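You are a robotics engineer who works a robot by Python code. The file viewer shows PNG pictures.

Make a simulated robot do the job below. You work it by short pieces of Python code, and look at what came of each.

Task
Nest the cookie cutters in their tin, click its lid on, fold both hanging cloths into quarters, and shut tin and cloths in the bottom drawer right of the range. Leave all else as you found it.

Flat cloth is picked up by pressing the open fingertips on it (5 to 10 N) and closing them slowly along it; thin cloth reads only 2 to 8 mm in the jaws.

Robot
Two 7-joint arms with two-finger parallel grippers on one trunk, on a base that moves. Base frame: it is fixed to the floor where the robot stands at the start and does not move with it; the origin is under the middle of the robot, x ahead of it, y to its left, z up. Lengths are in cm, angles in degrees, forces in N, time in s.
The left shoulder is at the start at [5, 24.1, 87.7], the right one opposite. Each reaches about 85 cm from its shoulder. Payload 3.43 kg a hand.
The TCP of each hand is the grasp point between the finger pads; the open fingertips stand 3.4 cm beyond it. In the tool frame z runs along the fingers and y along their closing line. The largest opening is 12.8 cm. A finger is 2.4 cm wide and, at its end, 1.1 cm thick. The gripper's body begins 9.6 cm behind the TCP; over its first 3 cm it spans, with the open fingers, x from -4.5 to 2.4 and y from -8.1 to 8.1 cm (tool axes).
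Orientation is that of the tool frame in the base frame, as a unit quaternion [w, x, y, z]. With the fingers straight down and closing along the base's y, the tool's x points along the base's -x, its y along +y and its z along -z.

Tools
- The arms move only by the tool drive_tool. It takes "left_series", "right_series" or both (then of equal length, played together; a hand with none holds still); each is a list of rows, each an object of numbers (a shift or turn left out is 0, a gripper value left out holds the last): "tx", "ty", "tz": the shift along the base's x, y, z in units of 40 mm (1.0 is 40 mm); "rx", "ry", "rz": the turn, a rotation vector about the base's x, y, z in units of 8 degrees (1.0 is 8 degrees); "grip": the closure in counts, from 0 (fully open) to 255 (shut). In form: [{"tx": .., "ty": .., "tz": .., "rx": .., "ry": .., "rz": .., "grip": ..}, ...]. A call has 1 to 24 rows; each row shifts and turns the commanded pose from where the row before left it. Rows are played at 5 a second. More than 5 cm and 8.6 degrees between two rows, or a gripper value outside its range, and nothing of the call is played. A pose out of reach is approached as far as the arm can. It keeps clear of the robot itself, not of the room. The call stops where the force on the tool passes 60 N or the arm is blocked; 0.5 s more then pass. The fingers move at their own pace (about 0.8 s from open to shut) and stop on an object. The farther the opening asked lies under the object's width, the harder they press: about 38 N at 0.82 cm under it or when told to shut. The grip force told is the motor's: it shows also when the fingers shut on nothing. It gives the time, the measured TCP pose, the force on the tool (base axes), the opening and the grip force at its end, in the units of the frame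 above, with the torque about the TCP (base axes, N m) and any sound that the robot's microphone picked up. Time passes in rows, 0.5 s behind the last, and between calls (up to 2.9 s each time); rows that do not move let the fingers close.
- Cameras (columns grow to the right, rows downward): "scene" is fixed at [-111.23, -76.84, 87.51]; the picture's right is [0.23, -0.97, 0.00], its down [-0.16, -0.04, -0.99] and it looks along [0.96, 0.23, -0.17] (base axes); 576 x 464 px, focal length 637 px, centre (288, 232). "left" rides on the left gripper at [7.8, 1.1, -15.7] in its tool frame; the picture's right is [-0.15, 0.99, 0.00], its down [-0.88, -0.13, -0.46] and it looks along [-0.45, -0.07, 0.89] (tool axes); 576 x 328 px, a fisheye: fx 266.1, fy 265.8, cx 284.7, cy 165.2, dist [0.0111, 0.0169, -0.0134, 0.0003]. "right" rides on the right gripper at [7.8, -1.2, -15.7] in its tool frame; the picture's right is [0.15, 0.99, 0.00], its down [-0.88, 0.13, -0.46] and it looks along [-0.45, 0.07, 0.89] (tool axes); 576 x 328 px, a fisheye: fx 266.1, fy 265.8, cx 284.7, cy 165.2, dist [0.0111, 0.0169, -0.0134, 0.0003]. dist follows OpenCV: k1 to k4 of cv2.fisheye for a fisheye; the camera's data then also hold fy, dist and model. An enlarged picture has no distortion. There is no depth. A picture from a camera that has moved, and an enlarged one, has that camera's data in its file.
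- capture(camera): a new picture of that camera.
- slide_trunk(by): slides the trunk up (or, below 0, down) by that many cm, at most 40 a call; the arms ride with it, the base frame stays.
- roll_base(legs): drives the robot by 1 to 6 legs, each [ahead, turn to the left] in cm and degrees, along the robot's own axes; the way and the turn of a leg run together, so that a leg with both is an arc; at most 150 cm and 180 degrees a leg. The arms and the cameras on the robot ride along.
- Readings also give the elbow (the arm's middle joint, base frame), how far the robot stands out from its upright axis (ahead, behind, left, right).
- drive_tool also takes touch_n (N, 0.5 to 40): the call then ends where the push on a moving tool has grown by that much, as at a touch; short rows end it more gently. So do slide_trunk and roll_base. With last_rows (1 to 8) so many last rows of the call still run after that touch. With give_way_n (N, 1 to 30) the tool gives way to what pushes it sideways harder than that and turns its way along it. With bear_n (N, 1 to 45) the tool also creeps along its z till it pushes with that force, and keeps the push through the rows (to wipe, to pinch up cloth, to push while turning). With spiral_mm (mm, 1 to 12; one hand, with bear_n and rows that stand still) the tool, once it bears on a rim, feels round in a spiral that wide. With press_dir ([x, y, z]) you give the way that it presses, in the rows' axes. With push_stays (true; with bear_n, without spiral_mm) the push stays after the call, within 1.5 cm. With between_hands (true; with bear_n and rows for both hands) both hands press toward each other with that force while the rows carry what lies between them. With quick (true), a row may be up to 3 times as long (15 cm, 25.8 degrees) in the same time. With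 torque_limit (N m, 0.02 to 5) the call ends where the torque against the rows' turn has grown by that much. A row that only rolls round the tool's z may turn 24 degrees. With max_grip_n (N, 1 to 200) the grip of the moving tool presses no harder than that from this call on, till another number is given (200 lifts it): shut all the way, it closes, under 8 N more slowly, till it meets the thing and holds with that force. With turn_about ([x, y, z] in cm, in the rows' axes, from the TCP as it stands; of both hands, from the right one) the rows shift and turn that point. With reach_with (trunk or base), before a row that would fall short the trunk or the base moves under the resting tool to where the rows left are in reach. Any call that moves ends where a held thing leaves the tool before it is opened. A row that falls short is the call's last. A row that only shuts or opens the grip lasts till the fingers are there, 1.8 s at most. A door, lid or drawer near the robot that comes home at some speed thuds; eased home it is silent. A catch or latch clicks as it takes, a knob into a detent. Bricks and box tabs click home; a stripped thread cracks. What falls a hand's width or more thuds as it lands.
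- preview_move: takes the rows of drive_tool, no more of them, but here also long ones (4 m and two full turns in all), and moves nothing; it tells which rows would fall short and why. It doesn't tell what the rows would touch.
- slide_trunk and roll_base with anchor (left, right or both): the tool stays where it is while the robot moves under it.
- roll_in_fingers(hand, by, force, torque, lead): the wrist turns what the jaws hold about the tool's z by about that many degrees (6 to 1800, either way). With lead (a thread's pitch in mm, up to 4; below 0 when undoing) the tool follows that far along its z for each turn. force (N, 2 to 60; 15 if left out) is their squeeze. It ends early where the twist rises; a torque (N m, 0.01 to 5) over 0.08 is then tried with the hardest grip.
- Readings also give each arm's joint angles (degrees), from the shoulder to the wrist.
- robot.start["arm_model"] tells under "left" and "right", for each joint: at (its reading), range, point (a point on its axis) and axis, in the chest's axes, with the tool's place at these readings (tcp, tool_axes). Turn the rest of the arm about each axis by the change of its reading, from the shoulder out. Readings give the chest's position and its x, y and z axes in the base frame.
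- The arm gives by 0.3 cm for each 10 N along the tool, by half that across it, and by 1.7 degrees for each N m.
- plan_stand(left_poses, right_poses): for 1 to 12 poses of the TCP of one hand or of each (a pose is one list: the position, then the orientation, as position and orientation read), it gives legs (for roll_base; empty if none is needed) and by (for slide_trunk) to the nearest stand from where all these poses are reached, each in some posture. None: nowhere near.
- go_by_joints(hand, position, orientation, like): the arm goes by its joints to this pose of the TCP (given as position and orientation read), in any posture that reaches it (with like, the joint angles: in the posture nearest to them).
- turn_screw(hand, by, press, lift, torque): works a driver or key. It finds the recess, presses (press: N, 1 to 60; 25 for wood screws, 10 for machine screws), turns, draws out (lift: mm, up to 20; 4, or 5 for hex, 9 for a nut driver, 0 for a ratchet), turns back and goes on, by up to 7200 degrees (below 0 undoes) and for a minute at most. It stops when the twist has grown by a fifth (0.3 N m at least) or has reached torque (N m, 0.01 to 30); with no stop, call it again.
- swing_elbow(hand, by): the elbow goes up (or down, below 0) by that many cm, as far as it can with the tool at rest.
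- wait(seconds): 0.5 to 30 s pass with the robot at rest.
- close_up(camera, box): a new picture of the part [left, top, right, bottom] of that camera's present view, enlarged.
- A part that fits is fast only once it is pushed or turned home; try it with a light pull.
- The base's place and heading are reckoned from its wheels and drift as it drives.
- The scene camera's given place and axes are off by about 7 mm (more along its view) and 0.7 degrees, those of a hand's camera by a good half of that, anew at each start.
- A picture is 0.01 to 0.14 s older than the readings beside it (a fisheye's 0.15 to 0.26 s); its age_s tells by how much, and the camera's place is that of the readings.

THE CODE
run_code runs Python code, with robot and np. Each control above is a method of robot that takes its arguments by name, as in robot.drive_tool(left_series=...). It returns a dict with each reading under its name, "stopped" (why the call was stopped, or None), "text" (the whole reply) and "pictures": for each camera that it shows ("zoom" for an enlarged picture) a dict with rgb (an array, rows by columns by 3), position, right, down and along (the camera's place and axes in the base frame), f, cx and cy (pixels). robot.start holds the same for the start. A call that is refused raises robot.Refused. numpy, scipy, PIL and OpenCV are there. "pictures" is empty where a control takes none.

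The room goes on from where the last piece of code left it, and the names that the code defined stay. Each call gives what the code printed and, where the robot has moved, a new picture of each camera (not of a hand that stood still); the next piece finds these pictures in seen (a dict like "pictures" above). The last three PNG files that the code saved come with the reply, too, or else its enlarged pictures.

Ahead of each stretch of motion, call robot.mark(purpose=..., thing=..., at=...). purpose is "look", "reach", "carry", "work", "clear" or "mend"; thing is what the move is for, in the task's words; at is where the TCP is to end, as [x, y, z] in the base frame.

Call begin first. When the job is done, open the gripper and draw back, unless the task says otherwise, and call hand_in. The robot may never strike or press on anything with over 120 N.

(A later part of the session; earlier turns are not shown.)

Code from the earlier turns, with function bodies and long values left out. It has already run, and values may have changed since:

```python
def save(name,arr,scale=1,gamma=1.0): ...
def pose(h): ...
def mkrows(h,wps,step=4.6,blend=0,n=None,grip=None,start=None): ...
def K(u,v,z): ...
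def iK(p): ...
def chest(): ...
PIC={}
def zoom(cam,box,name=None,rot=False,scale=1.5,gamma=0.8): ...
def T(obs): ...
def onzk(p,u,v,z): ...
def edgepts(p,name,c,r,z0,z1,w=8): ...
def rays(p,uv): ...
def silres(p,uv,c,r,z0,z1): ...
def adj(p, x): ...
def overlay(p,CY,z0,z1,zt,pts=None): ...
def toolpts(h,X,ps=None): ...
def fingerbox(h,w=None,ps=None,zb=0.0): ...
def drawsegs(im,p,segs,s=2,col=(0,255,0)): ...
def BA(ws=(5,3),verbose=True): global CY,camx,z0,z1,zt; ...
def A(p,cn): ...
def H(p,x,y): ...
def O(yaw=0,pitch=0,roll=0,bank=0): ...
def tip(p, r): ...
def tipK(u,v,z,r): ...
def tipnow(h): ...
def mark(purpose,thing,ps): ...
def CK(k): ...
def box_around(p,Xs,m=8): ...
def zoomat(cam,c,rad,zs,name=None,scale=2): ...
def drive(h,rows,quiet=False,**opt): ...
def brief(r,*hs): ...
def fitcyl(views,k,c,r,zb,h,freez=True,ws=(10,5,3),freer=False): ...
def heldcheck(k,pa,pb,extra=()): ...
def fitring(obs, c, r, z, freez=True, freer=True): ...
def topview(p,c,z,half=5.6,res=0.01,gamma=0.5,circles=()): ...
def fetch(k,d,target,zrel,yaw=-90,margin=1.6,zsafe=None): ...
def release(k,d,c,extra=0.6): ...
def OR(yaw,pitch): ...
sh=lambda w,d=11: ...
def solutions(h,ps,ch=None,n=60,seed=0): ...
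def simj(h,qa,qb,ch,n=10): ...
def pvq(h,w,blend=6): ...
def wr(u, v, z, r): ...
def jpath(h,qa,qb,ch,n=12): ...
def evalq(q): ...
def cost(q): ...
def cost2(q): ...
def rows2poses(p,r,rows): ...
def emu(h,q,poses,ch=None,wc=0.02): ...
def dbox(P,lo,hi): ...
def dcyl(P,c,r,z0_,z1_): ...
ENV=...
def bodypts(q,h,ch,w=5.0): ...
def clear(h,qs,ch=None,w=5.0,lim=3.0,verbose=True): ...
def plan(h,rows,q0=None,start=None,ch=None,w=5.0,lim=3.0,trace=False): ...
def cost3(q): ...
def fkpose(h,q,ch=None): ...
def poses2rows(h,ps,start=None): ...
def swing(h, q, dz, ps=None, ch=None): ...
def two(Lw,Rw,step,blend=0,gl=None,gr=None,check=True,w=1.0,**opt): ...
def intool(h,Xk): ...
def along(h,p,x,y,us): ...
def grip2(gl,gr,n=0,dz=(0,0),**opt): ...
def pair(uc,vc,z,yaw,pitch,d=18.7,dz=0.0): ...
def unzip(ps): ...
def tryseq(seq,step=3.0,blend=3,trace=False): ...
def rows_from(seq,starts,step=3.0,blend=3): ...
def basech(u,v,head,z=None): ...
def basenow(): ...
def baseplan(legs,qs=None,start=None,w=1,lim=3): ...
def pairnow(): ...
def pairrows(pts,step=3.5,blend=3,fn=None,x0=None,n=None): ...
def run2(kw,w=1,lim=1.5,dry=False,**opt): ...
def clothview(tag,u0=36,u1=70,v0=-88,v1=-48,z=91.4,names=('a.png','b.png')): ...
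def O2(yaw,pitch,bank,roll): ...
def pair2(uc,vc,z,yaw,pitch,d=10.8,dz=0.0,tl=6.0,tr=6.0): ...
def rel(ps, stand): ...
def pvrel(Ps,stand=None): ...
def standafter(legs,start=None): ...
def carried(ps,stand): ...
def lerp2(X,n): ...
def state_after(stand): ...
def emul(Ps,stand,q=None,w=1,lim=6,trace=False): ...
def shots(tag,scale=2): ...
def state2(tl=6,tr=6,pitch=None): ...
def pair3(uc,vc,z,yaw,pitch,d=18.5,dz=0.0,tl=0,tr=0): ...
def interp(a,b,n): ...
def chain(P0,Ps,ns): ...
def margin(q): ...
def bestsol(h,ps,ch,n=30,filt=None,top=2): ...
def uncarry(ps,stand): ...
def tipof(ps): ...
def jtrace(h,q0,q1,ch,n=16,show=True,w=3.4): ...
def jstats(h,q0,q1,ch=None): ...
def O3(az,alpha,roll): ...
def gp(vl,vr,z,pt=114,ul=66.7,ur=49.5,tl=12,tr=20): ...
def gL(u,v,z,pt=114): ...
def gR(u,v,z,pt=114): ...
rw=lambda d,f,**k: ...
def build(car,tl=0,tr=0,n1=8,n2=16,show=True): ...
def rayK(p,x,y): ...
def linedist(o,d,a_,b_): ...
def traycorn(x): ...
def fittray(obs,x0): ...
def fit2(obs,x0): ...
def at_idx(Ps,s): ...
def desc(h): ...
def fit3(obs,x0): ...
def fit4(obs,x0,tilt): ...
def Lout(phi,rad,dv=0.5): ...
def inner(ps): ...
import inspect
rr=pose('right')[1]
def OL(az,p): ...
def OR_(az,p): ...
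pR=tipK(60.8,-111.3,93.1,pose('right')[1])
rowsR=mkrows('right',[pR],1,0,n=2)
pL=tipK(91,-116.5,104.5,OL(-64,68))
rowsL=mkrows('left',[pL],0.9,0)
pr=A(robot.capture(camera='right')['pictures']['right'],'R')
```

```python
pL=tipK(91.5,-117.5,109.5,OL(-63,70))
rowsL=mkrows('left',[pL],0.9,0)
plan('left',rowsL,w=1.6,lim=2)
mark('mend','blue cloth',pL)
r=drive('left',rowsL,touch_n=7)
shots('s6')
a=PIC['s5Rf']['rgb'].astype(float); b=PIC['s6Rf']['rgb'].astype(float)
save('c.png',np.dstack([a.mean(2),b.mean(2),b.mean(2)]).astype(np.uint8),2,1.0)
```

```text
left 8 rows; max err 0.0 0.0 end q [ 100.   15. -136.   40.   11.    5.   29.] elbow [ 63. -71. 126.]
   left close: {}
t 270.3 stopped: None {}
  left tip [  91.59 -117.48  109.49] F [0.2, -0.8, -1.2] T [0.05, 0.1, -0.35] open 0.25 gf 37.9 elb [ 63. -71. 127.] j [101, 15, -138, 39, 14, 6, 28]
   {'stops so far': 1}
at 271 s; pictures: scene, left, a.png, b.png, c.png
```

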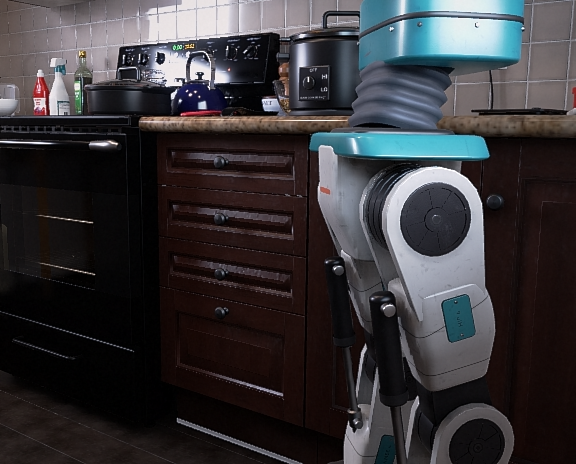

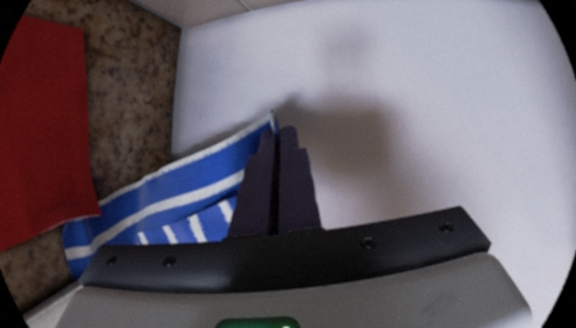

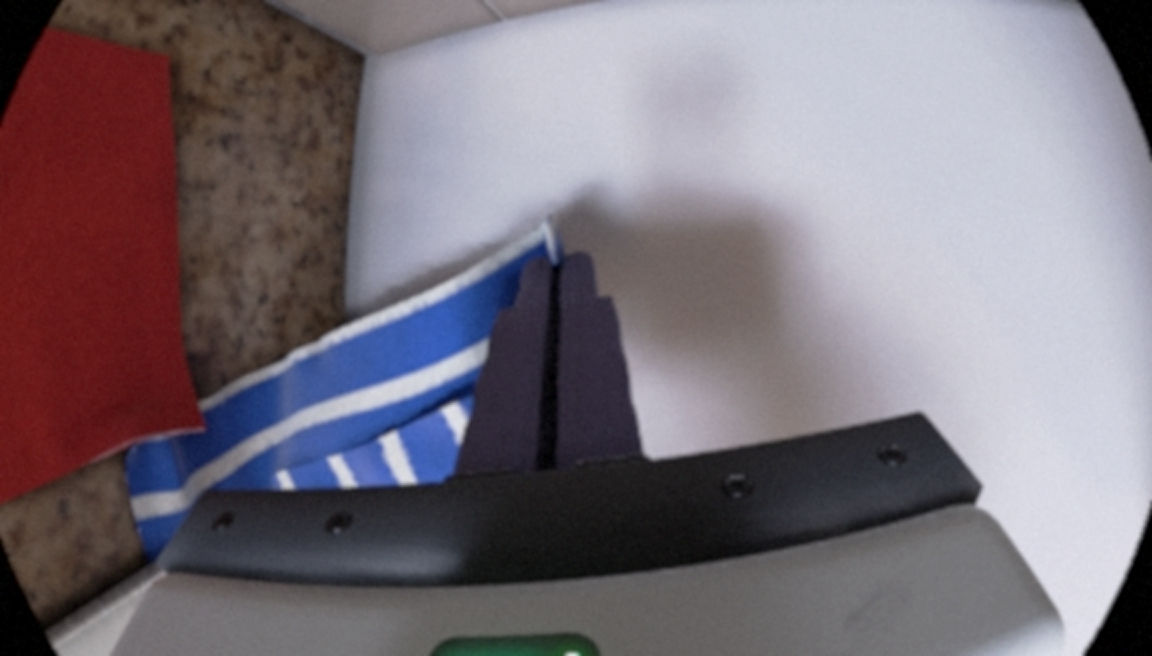

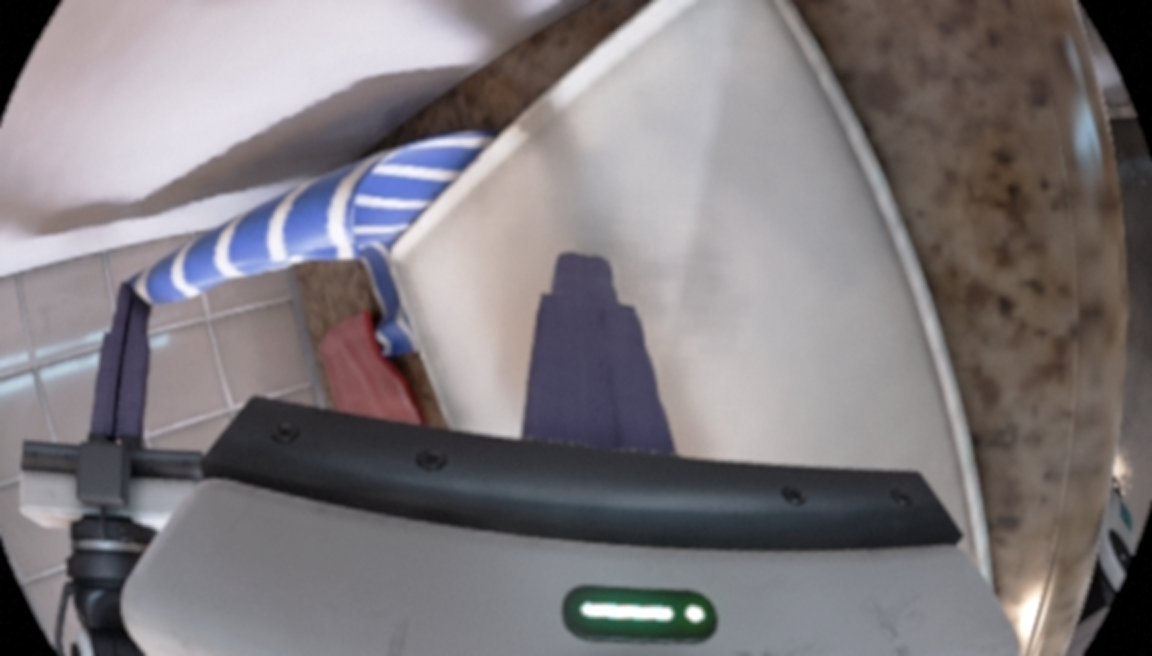

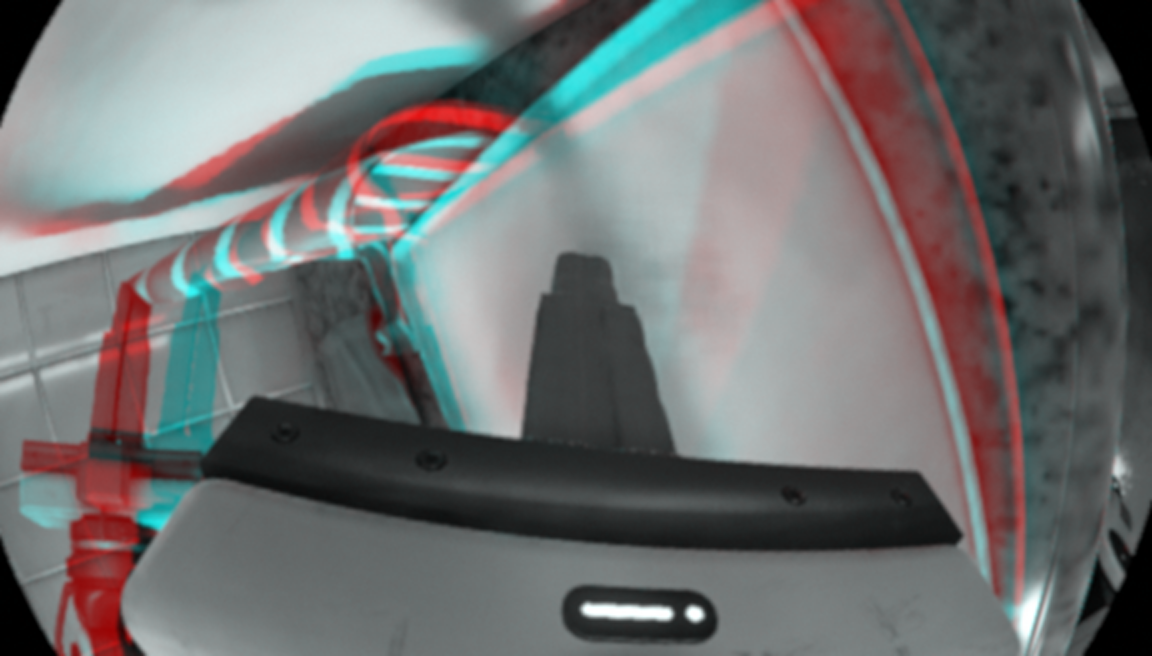

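```python
mark('mend','tray (hold it down)',tipK(61.1,-111.3,92.5,pose('right')[1]))
r=drive('right',[dict(tz=-0.2),dict(tz=-0.13)],quiet=True)
r=drive('right',[{}]*3,bear_n=10,press_dir=[0,0,-1],push_stays=True)
pL=tipK(92,-118,117.5,OL(-61,75))
rowsL=mkrows('left',[pL],0.9,0)
plan('left',rowsL,w=1.6,lim=2)
mark('mend','blue cloth',pL)
r=drive('left',rowsL,touch_n=14)
brief(r,'right')
shots('s7')
```

```text
t 272.6 stopped: None {}
  right tip [  61.16 -111.4    92.46] F [-1.1, 0.3, 9.0] T [-0.09, 0.13, 0.0] open 0.0 gf 29.7 elb [  16. -110.  104.] j [50, 14, -59, 94, 20, -76, -45]
   {'left_mean force': [0.86, -1.06, -1.36], 'right_mean force': [-0.75, 0.19, 5.34], 'right_still pressing with': 10, 'stops so far': 1}
left 11 rows; max err 0.0 0.0 end q [ 107.   14. -139.   41.   12.    3.   33.] elbow [ 63. -71. 130.]
   left close: {}
t 276.3 stopped: None {}
  left tip [  91.76 -118.08  116.94] F [-4.2, 0.6, -5.9] T [0.31, -0.12, -0.06] open 0.25 gf 38.1 elb [ 63. -71. 130.] j [107, 14, -140, 41, 16, 4, 30]
   {'right_still pressing with': 10, 'stops so far': 1}
t 276.3 stopped: None {}
  right tip [  61.36 -111.32   92.46] F [2.3, -1.7, 9.6] T [-0.08, -0.16, 0.06] open 0.0 gf 29.2 elb [  16. -110.  104.] j [50, 14, -59, 94, 19, -75, -45]
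   {'right_still pressing with': 10, 'stops so far': 1}
at 277 s; pictures: scene, right, left, a.png, b.png
```

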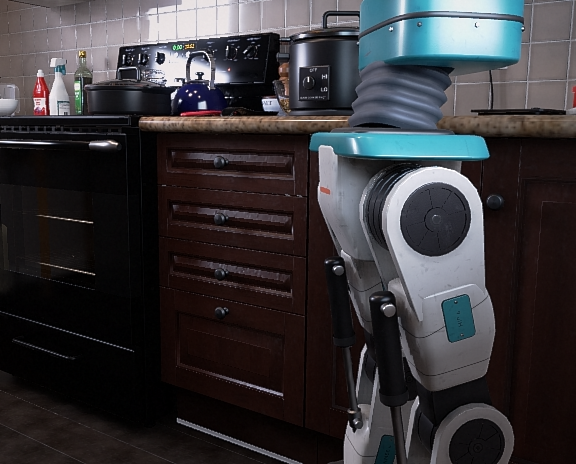

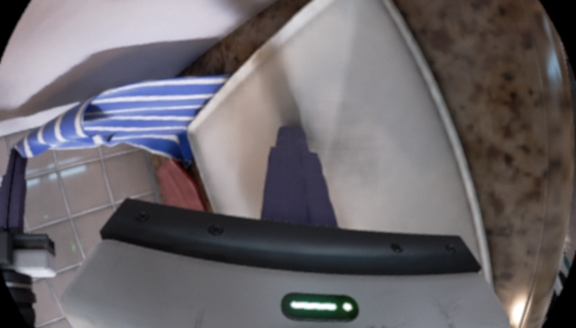

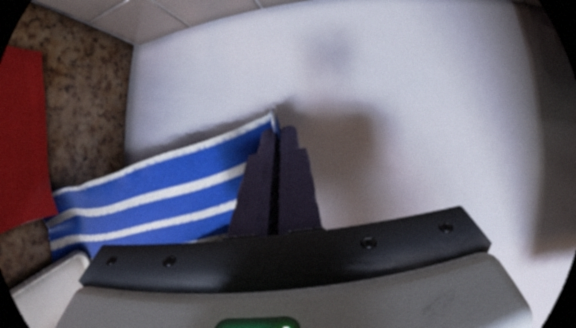

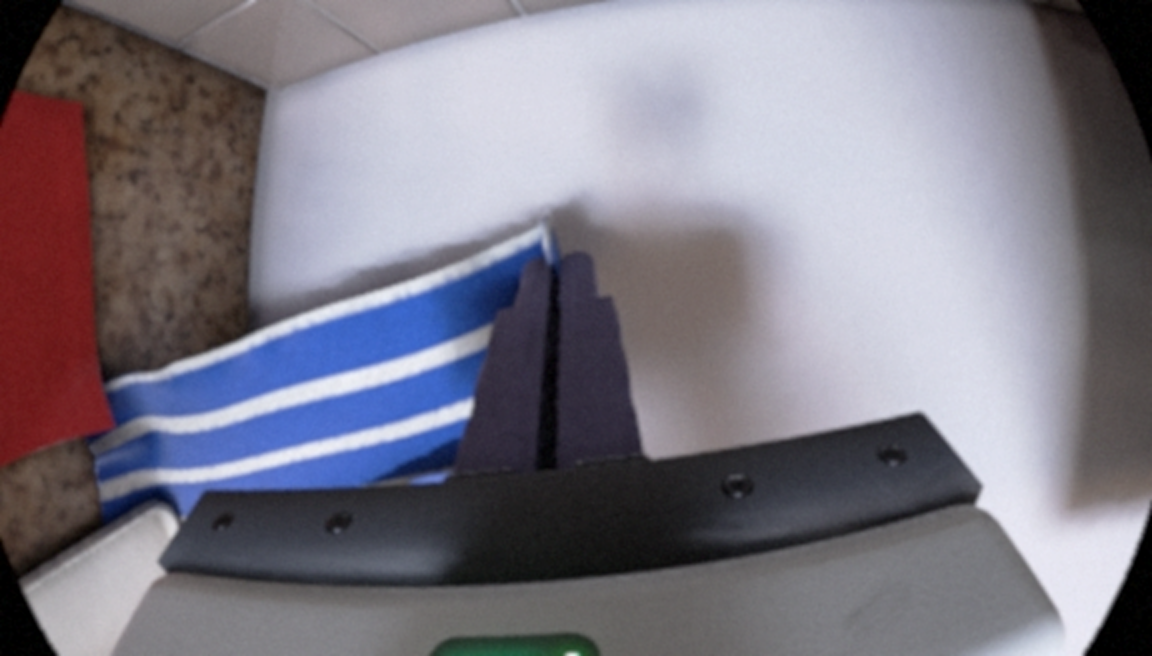

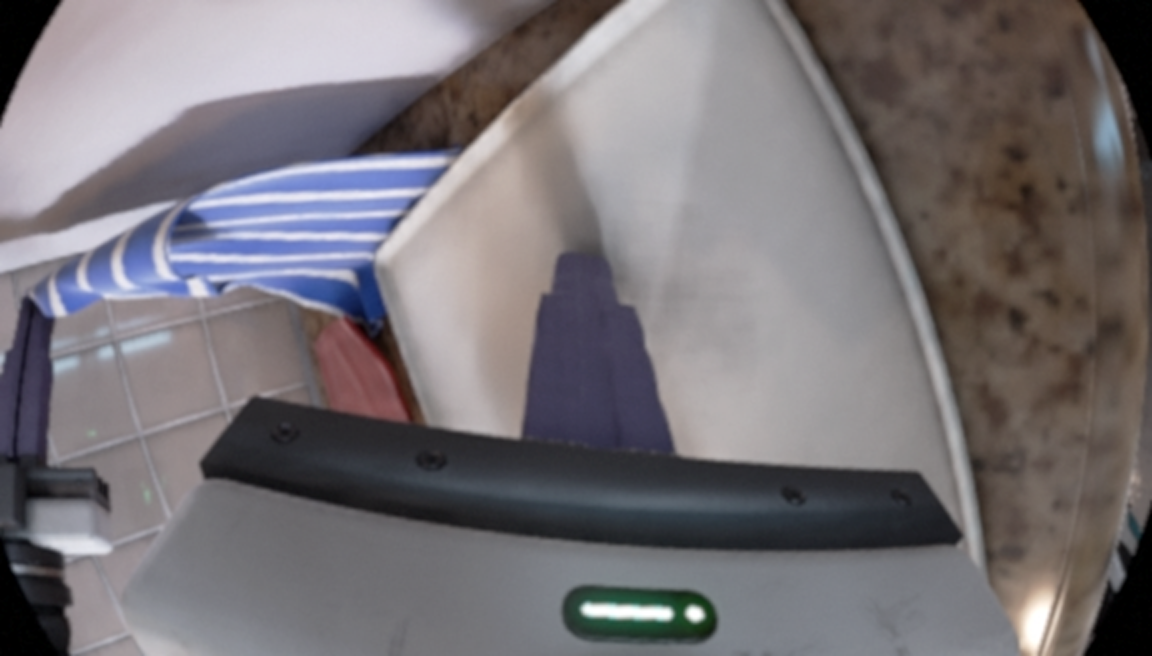

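```python
pz=zoom('right',[130,50,270,190],'b.png',False,1.6)
pz2=zoom('left',[0,160,140,300],'a.png',False,1.6)
pr=A(PIC['s7Rf'],'R'); pl=A(PIC['s7Lf'],'L')
for px in [(460,150),(378,255),(680,0),(770,0),(985,570),(425,425)]:
    print(px,np.round(onzk(pr,px[0]/2,px[1]/2,93.2),1),np.round(onzk(pr,px[0]/2,px[1]/2,91.5),1))
for px in [(170,505),(20,585),(105,520),(90,440),(105,385)]:
    print(px,np.round(onzk(pl,px[0]/2,px[1]/2,93.2),1),np.round(onzk(pl,px[0]/2,px[1]/2,91.5),1))
print(T([H(pr,378,258),H(pl,170,508)]))
```

```text
(460, 150) [  66.7 -118.3   93.2] [  69.2 -119.    91.5]
(378, 255) [  78.1 -115.    93.2] [  81.9 -115.3   91.5]
(680, 0) [  53.9 -119.7   93.2] [  54.8 -120.5   91.5]
(770, 0) [  51.1 -118.5   93.2] [  51.6 -119.3   91.5]
(985, 570) [  46.5 -102.1   93.2] [  46.5 -100.8   91.5]
(425, 425) [  76.8 -103.7   93.2] [  80.5 -102.7   91.5]
(170, 505) [  79.7 -114.8   93.2] [  79.2 -115.7   91.5]
(20, 585) [  77.6 -104.    93.2] [  76.9 -104.3   91.5]
(105, 520) [  79.9 -110.2   93.2] [  79.3 -110.9   91.5]
(90, 440) [  84.4 -110.    93.2] [  84.  -110.6   91.5]
(105, 385) [  87.2 -111.2   93.2] [  87.  -111.9   91.5]
(array([  79.43, -114.95,   92.71]), [0.05, 0.05])
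at 279 s; pictures: b.png, a.png
```

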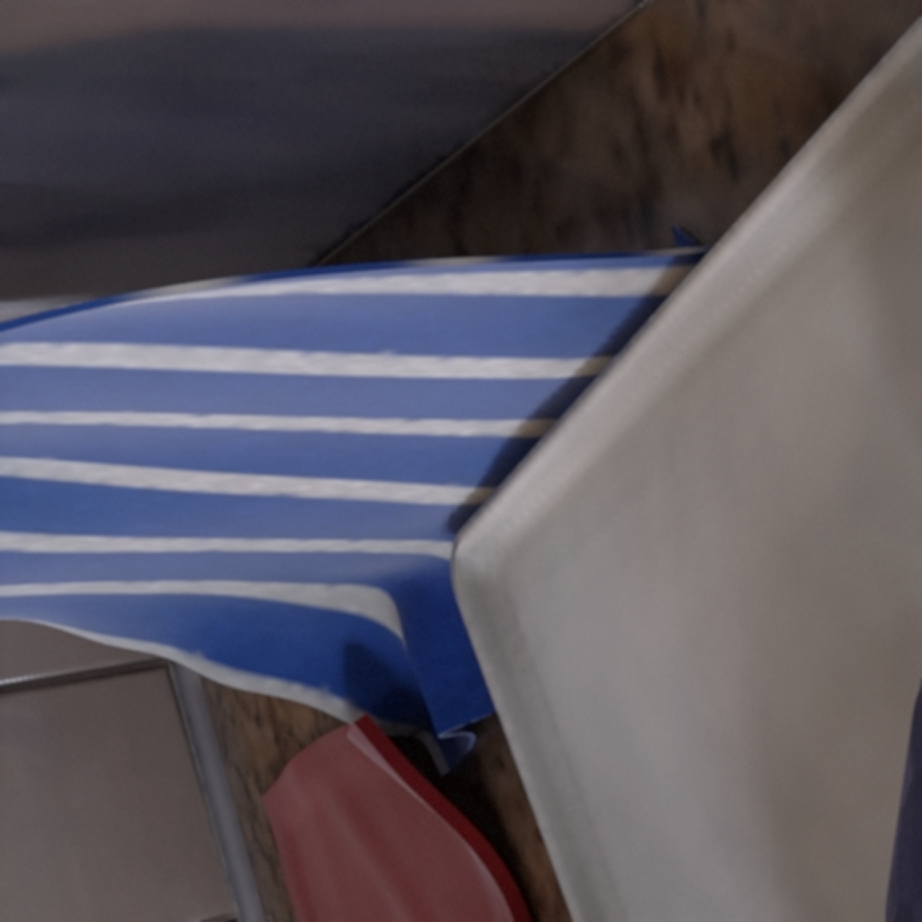

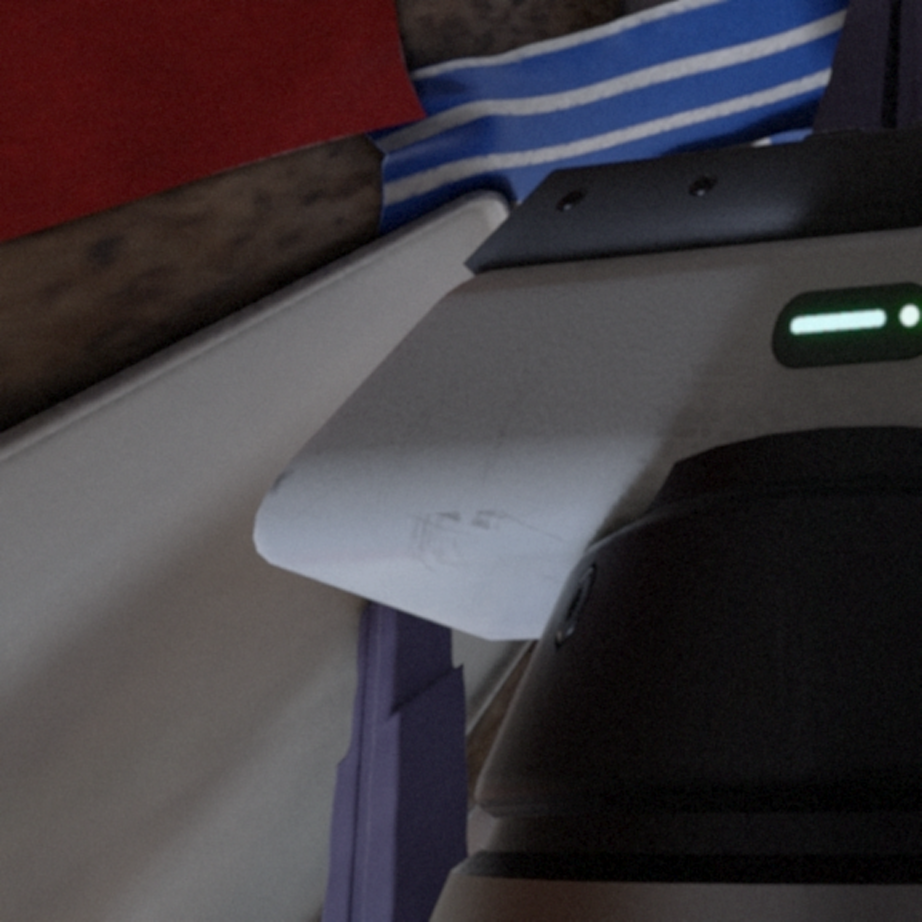

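```python
pL=tipK(92.5,-119,123.5,OL(-60,80))
rowsL=mkrows('left',[pL],0.8,0)
plan('left',rowsL,w=1.6,lim=4)
print(robot.preview_move(left_series=rowsL)['text'][:200])
mark('mend','blue cloth',pL)
r=drive('left',rowsL,touch_n=10)
brief(r,'right')
shots('s8')
```

```text
left 10 rows; max err 0.0 0.0 end q [ 109.   12. -139.   37.   13.    3.   33.] elbow [ 62. -72. 131.]
   left close: {('fingers', 'wall'): (3.4, 8)}
every row is in reach
t 282.2 stopped: None {}
  left tip [  92.86 -118.96  124.01] F [0.4, -3.2, -0.5] T [0.03, -0.16, 0.01] open 0.25 gf 37.8 elb [ 62. -72. 131.] j [109, 12, -139, 36, 16, 3, 31]
   {'right_still pressing with': 10, 'stops so far': 1}
t 282.2 stopped: None {}
  right tip [  61.18 -111.32   92.29] F [-0.5, -0.8, 10.1] T [-0.01, -0.19, 0.18] open 0.0 gf 29.8 elb [  16. -110.  104.] j [50, 14, -59, 94, 19, -75, -45]
   {'right_still pressing with': 10, 'stops so far': 1}
at 283 s; pictures: scene, left, a.png, b.png
```

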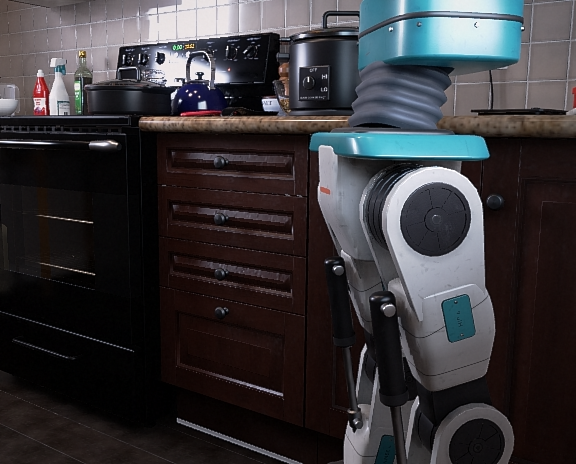

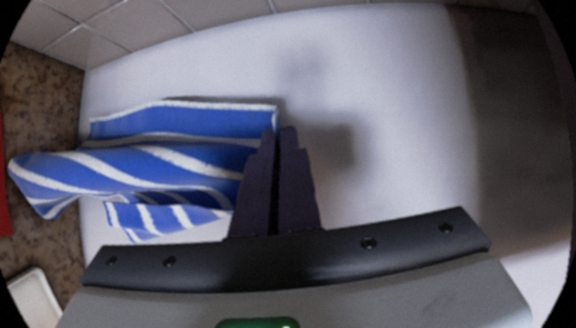

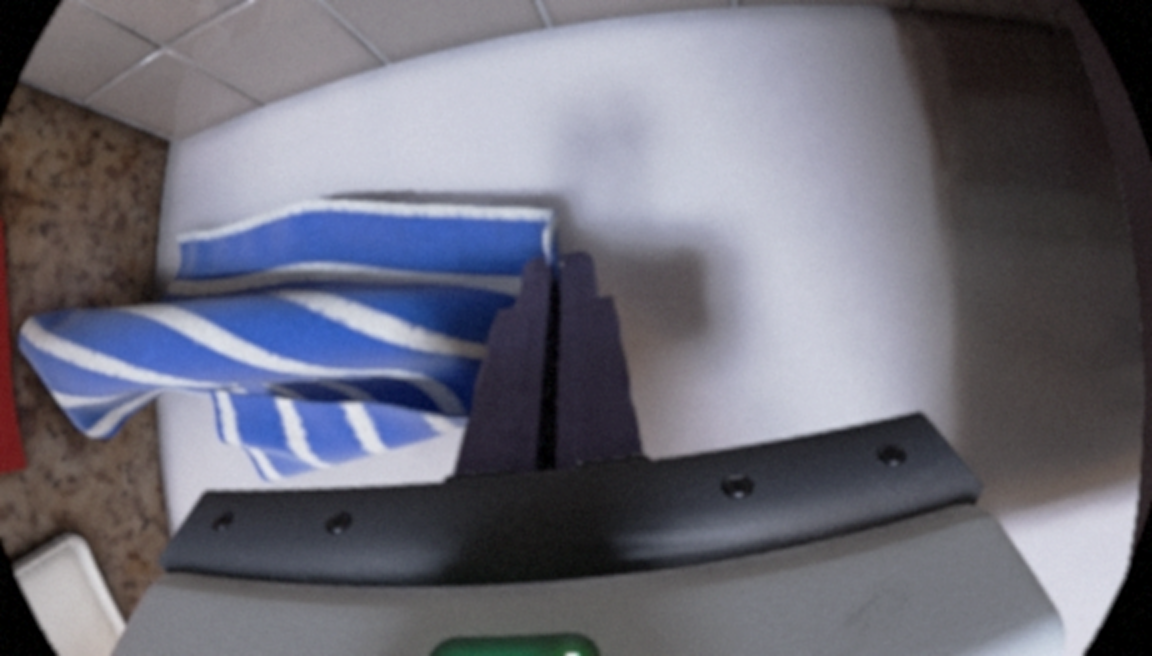

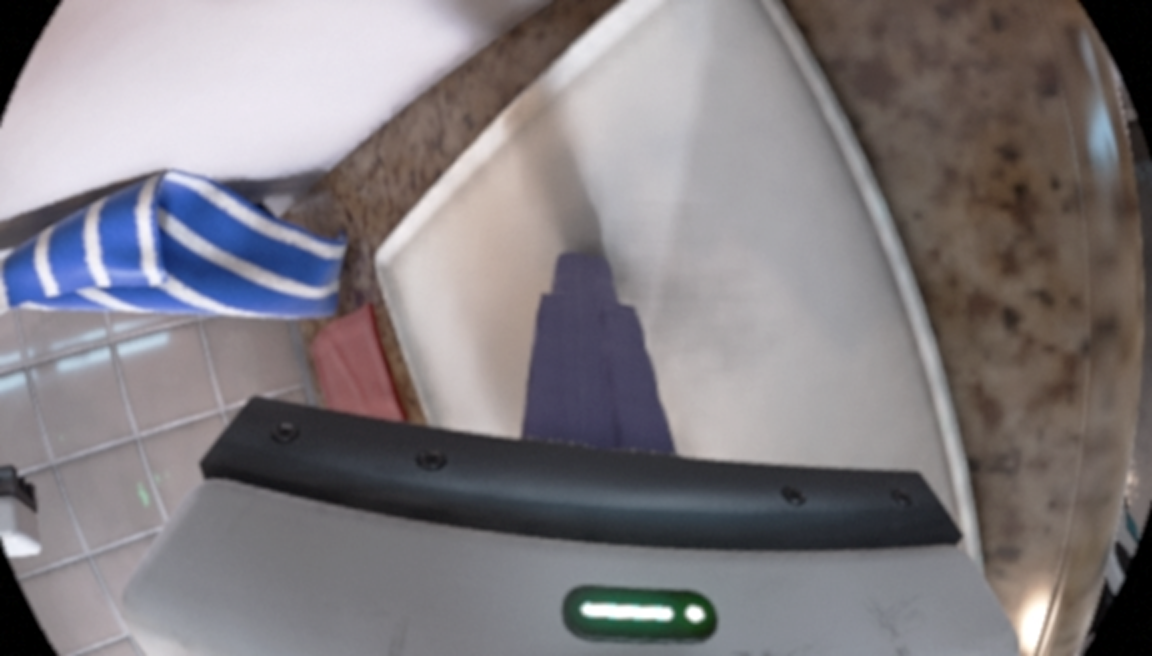

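```python
t0=tipnow('right')
pR=tipK(t0[0]-5.4,t0[1]-1.5,t0[2]-0.1,OR_(-28,34))
rowsR=mkrows('right',[pR],1.0,0)
plan('right',rowsR,w=1.6,lim=2.5)
print(robot.preview_move(right_series=rowsR)['text'][:200])
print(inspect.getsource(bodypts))
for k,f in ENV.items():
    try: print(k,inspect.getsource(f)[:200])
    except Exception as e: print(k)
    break
```

```text
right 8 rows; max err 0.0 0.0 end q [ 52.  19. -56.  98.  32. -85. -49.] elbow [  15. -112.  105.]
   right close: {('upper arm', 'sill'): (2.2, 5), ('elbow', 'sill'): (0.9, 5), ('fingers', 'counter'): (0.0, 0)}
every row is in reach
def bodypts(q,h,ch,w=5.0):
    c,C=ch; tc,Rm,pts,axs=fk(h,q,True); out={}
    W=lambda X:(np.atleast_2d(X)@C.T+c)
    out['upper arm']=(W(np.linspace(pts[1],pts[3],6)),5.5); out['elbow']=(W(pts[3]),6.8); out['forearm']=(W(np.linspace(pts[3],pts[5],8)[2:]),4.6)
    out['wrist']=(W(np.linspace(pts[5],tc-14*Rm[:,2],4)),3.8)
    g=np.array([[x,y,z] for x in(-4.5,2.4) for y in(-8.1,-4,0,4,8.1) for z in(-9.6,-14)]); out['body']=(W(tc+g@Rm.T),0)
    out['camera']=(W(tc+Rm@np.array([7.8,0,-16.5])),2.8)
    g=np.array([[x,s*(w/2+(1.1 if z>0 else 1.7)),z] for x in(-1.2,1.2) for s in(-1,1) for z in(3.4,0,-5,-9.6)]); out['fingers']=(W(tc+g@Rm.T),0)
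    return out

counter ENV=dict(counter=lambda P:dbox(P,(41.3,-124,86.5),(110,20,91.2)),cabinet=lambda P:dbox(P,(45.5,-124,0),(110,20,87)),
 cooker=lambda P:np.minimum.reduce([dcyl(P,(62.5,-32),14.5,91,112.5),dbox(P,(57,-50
at 284 s; pictures: scene
```

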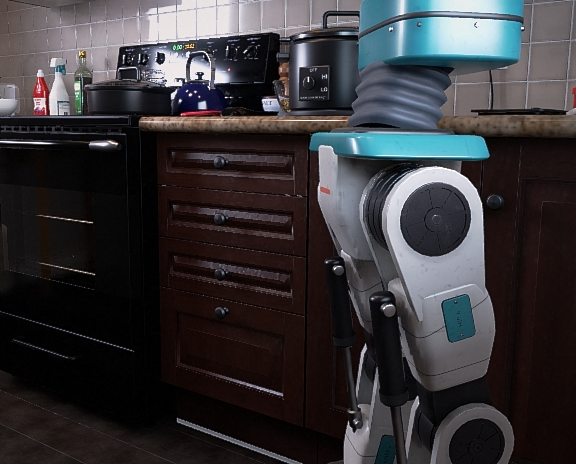

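```python
pR=tipK(t0[0]-5.0,t0[1]-1.6,t0[2]-0.05,OR_(-35,37))
rowsR=mkrows('right',[pR],0.9,0)
plan('right',rowsR,w=1.6,lim=2.5)
tx=robot.preview_move(right_series=rowsR)['text'];print(tx[:200])
if 'every row' in tx:
    mark('mend','tray (slide it back)',pR)
    r=drive('right',rowsR,bear_n=6,press_dir=[0,0,-1])
    shots('s9')
```

```text
right 9 rows; max err 0.0 0.0 end q [ 51.  17. -57.  98.  24. -87. -41.] elbow [  15. -111.  104.]
   right close: {('upper arm', 'sill'): (2.4, 8), ('elbow', 'sill'): (1.1, 8), ('fingers', 'counter'): (0.0, 0)}
every row is in reach
t 286.1 stopped: None {}
  right tip [  56.47 -112.79   92.2 ] F [5.3, 0.5, 7.7] T [-0.1, -0.25, 0.13] open 0.0 gf 29.4 elb [  15. -111.  104.] j [50, 17, -56, 98, 24, -87, -42]
   {'stops so far': 1}
at 286 s; pictures: scene, right, a.png, b.png
```

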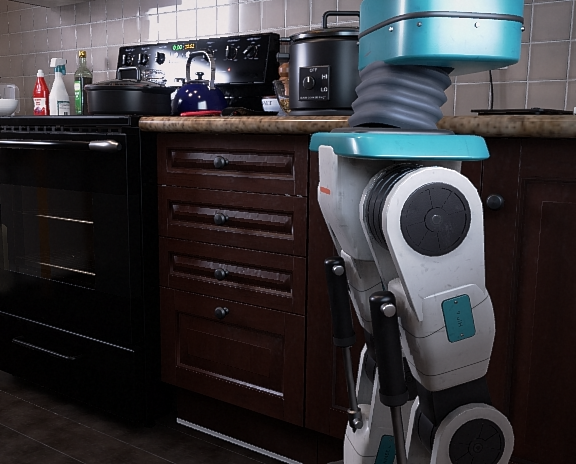

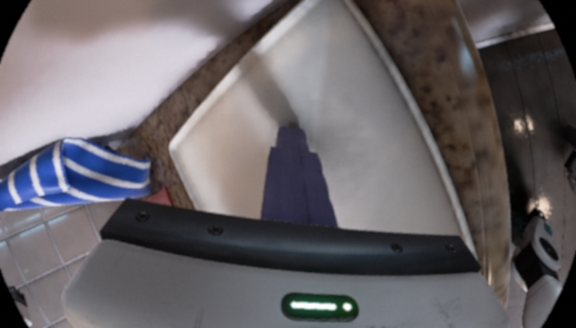

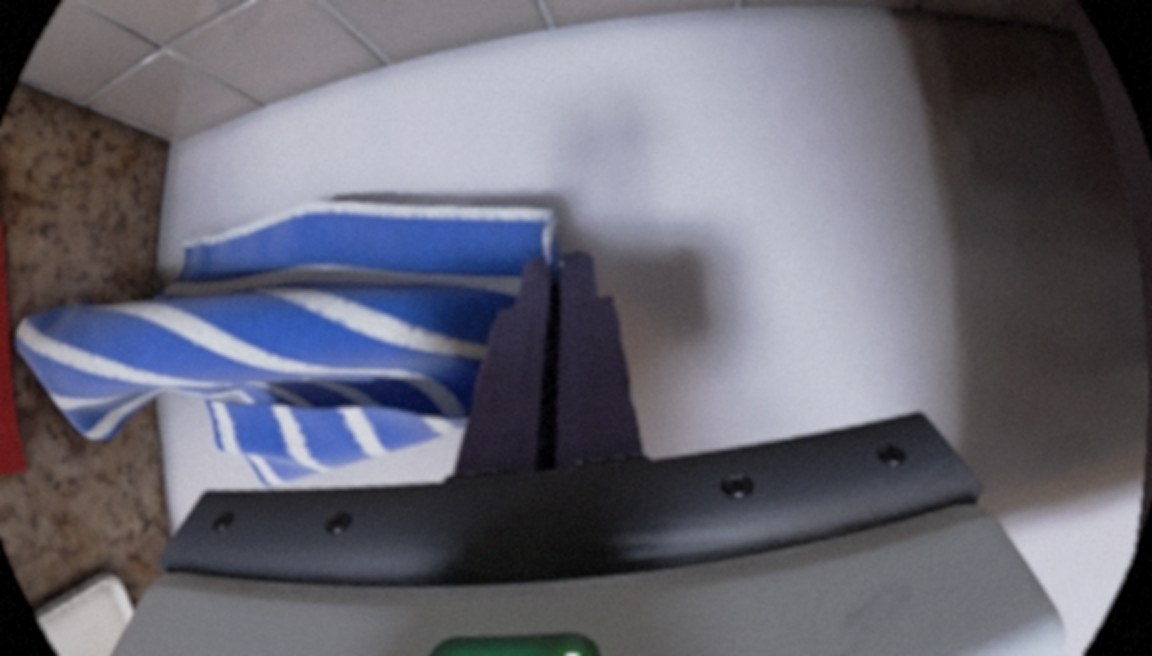

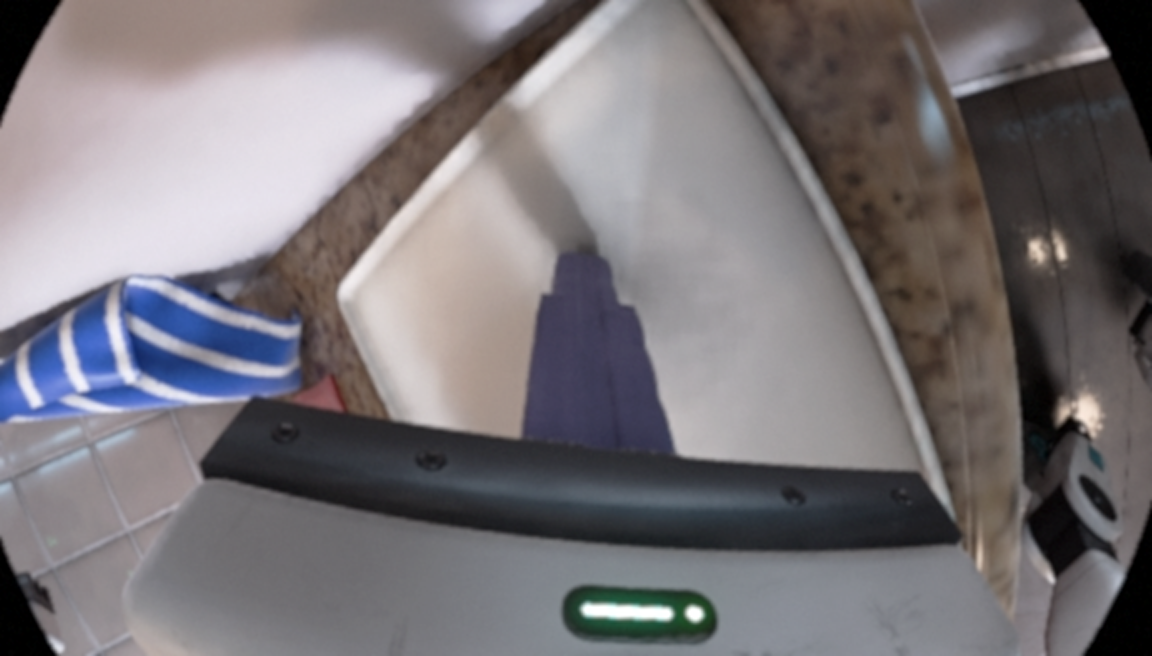

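```python
pr=A(PIC['s9Rf'],'R'); pl=A(PIC['s9Lf'],'L')
for px in [(338,292),(608,0),(697,0),(800,150),(880,305),(950,505),(390,420)]:
    print(px,np.round(onzk(pr,px[0]/2,px[1]/2,92.8),1))
print(T([H(pr,338,292),H(pl,118,575)]))
pzl=zoom('left',[0,70,290,260],'a.png',False,2.2)
pzr=zoom('right',[0,110,180,240],'b.png',False,2.2)
PIC['s9L']=pzl; PIC['s9R']=pzr
print(pzl['rgb'].shape,pzr['rgb'].shape)
```

```text
(338, 292) [  75.3 -117.2   92.8]
(608, 0) [  50.6 -121.8   92.8]
(697, 0) [  47.7 -120.1   92.8]
(800, 150) [  46.5 -114.6   92.8]
(880, 305) [  45.5 -109.6   92.8]
(950, 505) [  44.3 -102.6   92.8]
(390, 420) [  74.6 -108.2   92.8]
(array([  76.48, -117.4 ,   92.27]), [0.01, 0.01])
(576, 576, 3) (576, 576, 3)
at 286 s; pictures: a.png, b.png
```

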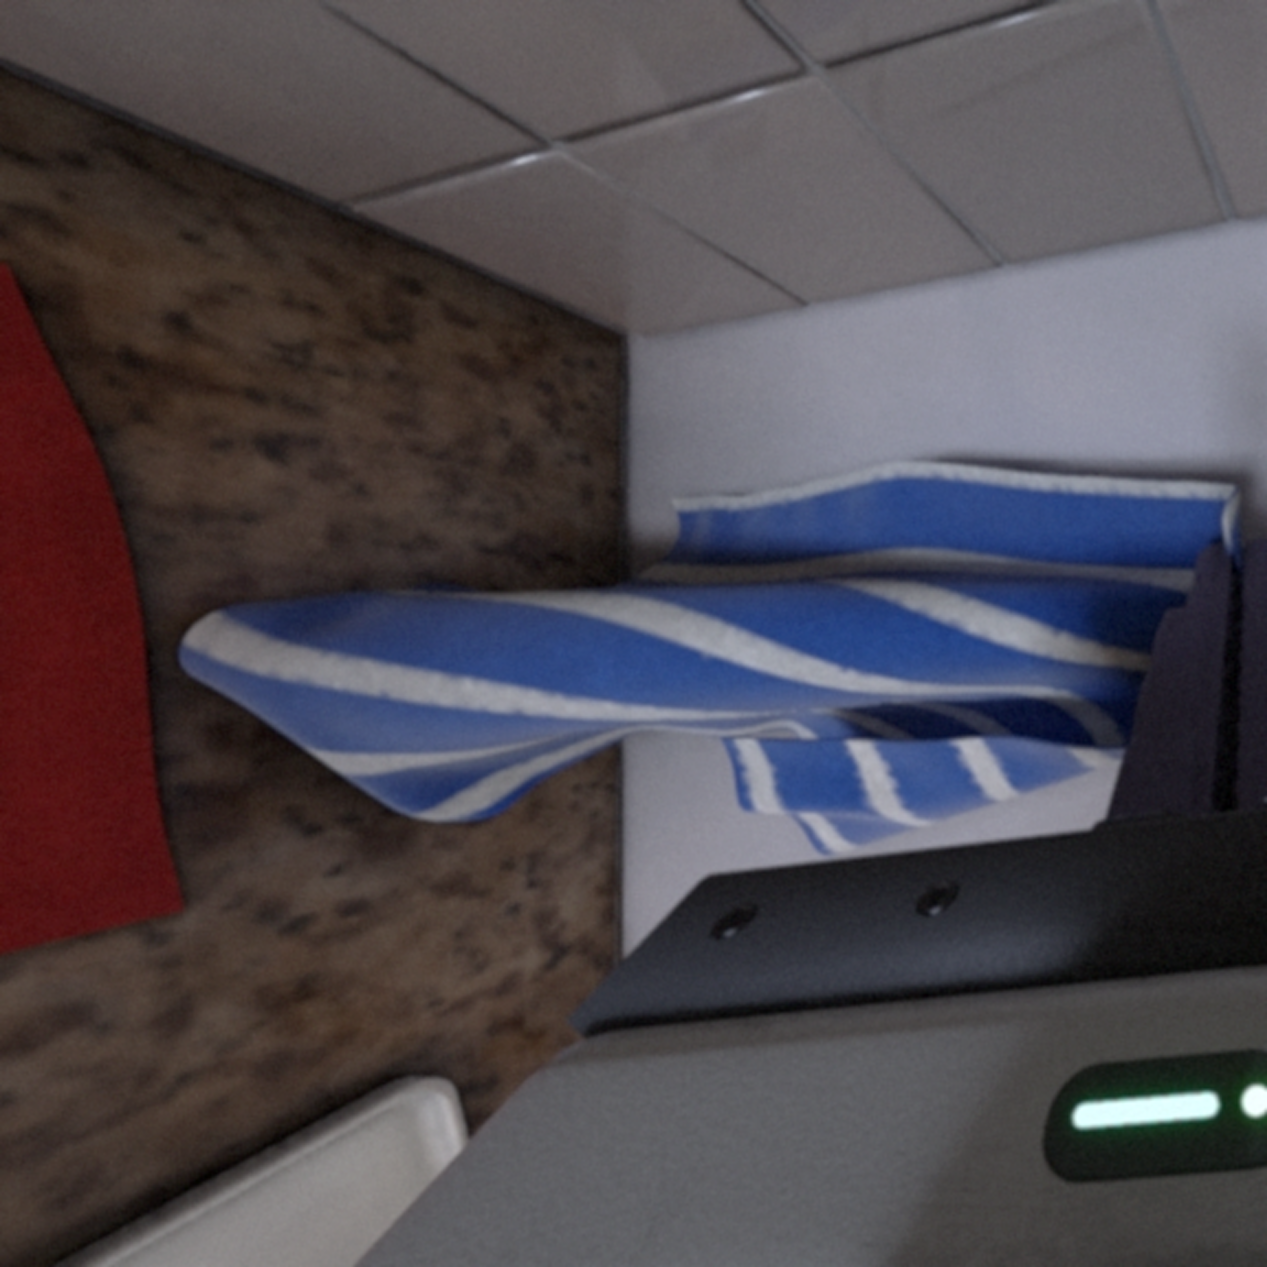

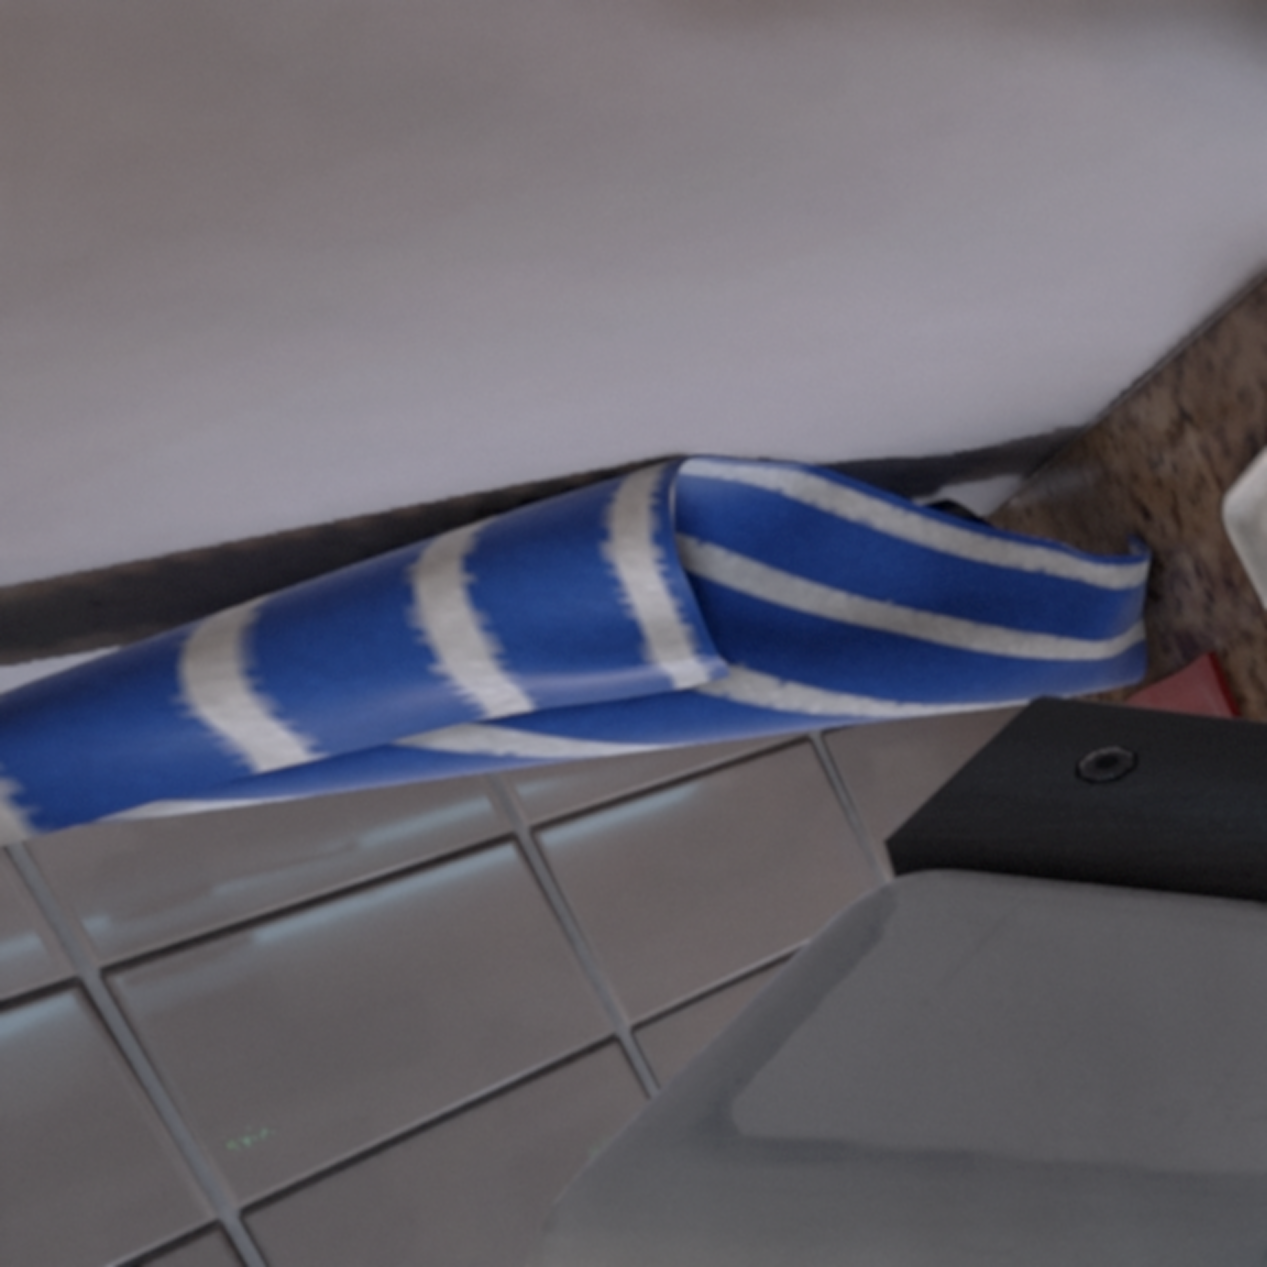

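```python
zl=A(pzl,'L'); zr=A(pzr,'R')
Z=lambda p,x,y,s=2.2:(p,x/s-0.27,y/s-0.27)
print('free top corner',T([Z(zl,725,740),Z(zr,728,665)]), T([Z(zl,742,812),Z(zr,728,665)]))
print('kink',T([Z(zl,825,853),Z(zr,680,462)]))
print('bottom a',T([Z(zl,425,822),Z(zr,1148,560)]))
print('bottom b',T([Z(zl,182,660),Z(zr,1142,680)]))
for px in[(182,660),(425,822),(675,500)]:
    print(px,[np.round(onzk(zl,px[0]/2.2,px[1]/2.2,z),1).tolist() for z in(91.3,95,100)])
print(basenow(), iK(chest()[0]))
```

```text
free top corner (array([  88.52, -117.44,  105.62]), [0.12, 0.12]) (array([  86.04, -117.41,  105.95]), [0.14, 0.14])
kink (array([  83.14, -123.11,  104.62]), [0.68, 0.68])
bottom a (array([  85.88, -116.94,   91.87]), [0.03, 0.03])
bottom b (array([  92.01, -111.7 ,   91.94]), [0.03, 0.03])
(182, 660) [[92.0, -111.9, 91.3], [91.8, -110.6, 95.0], [91.5, -108.9, 100.0]]
(425, 822) [[85.8, -117.2, 91.3], [86.2, -115.4, 95.0], [86.8, -113.0, 100.0]]
(675, 500) [[100.6, -126.2, 91.3], [99.6, -123.5, 95.0], [98.1, -119.8, 100.0]]
(np.float64(16.760173109248413), np.float64(-68.49251636016906), np.float64(-44.40075974259934)) [ 16.76 -68.49 122.38]
at 286 s; pictures: none, as the robot has not moved
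```

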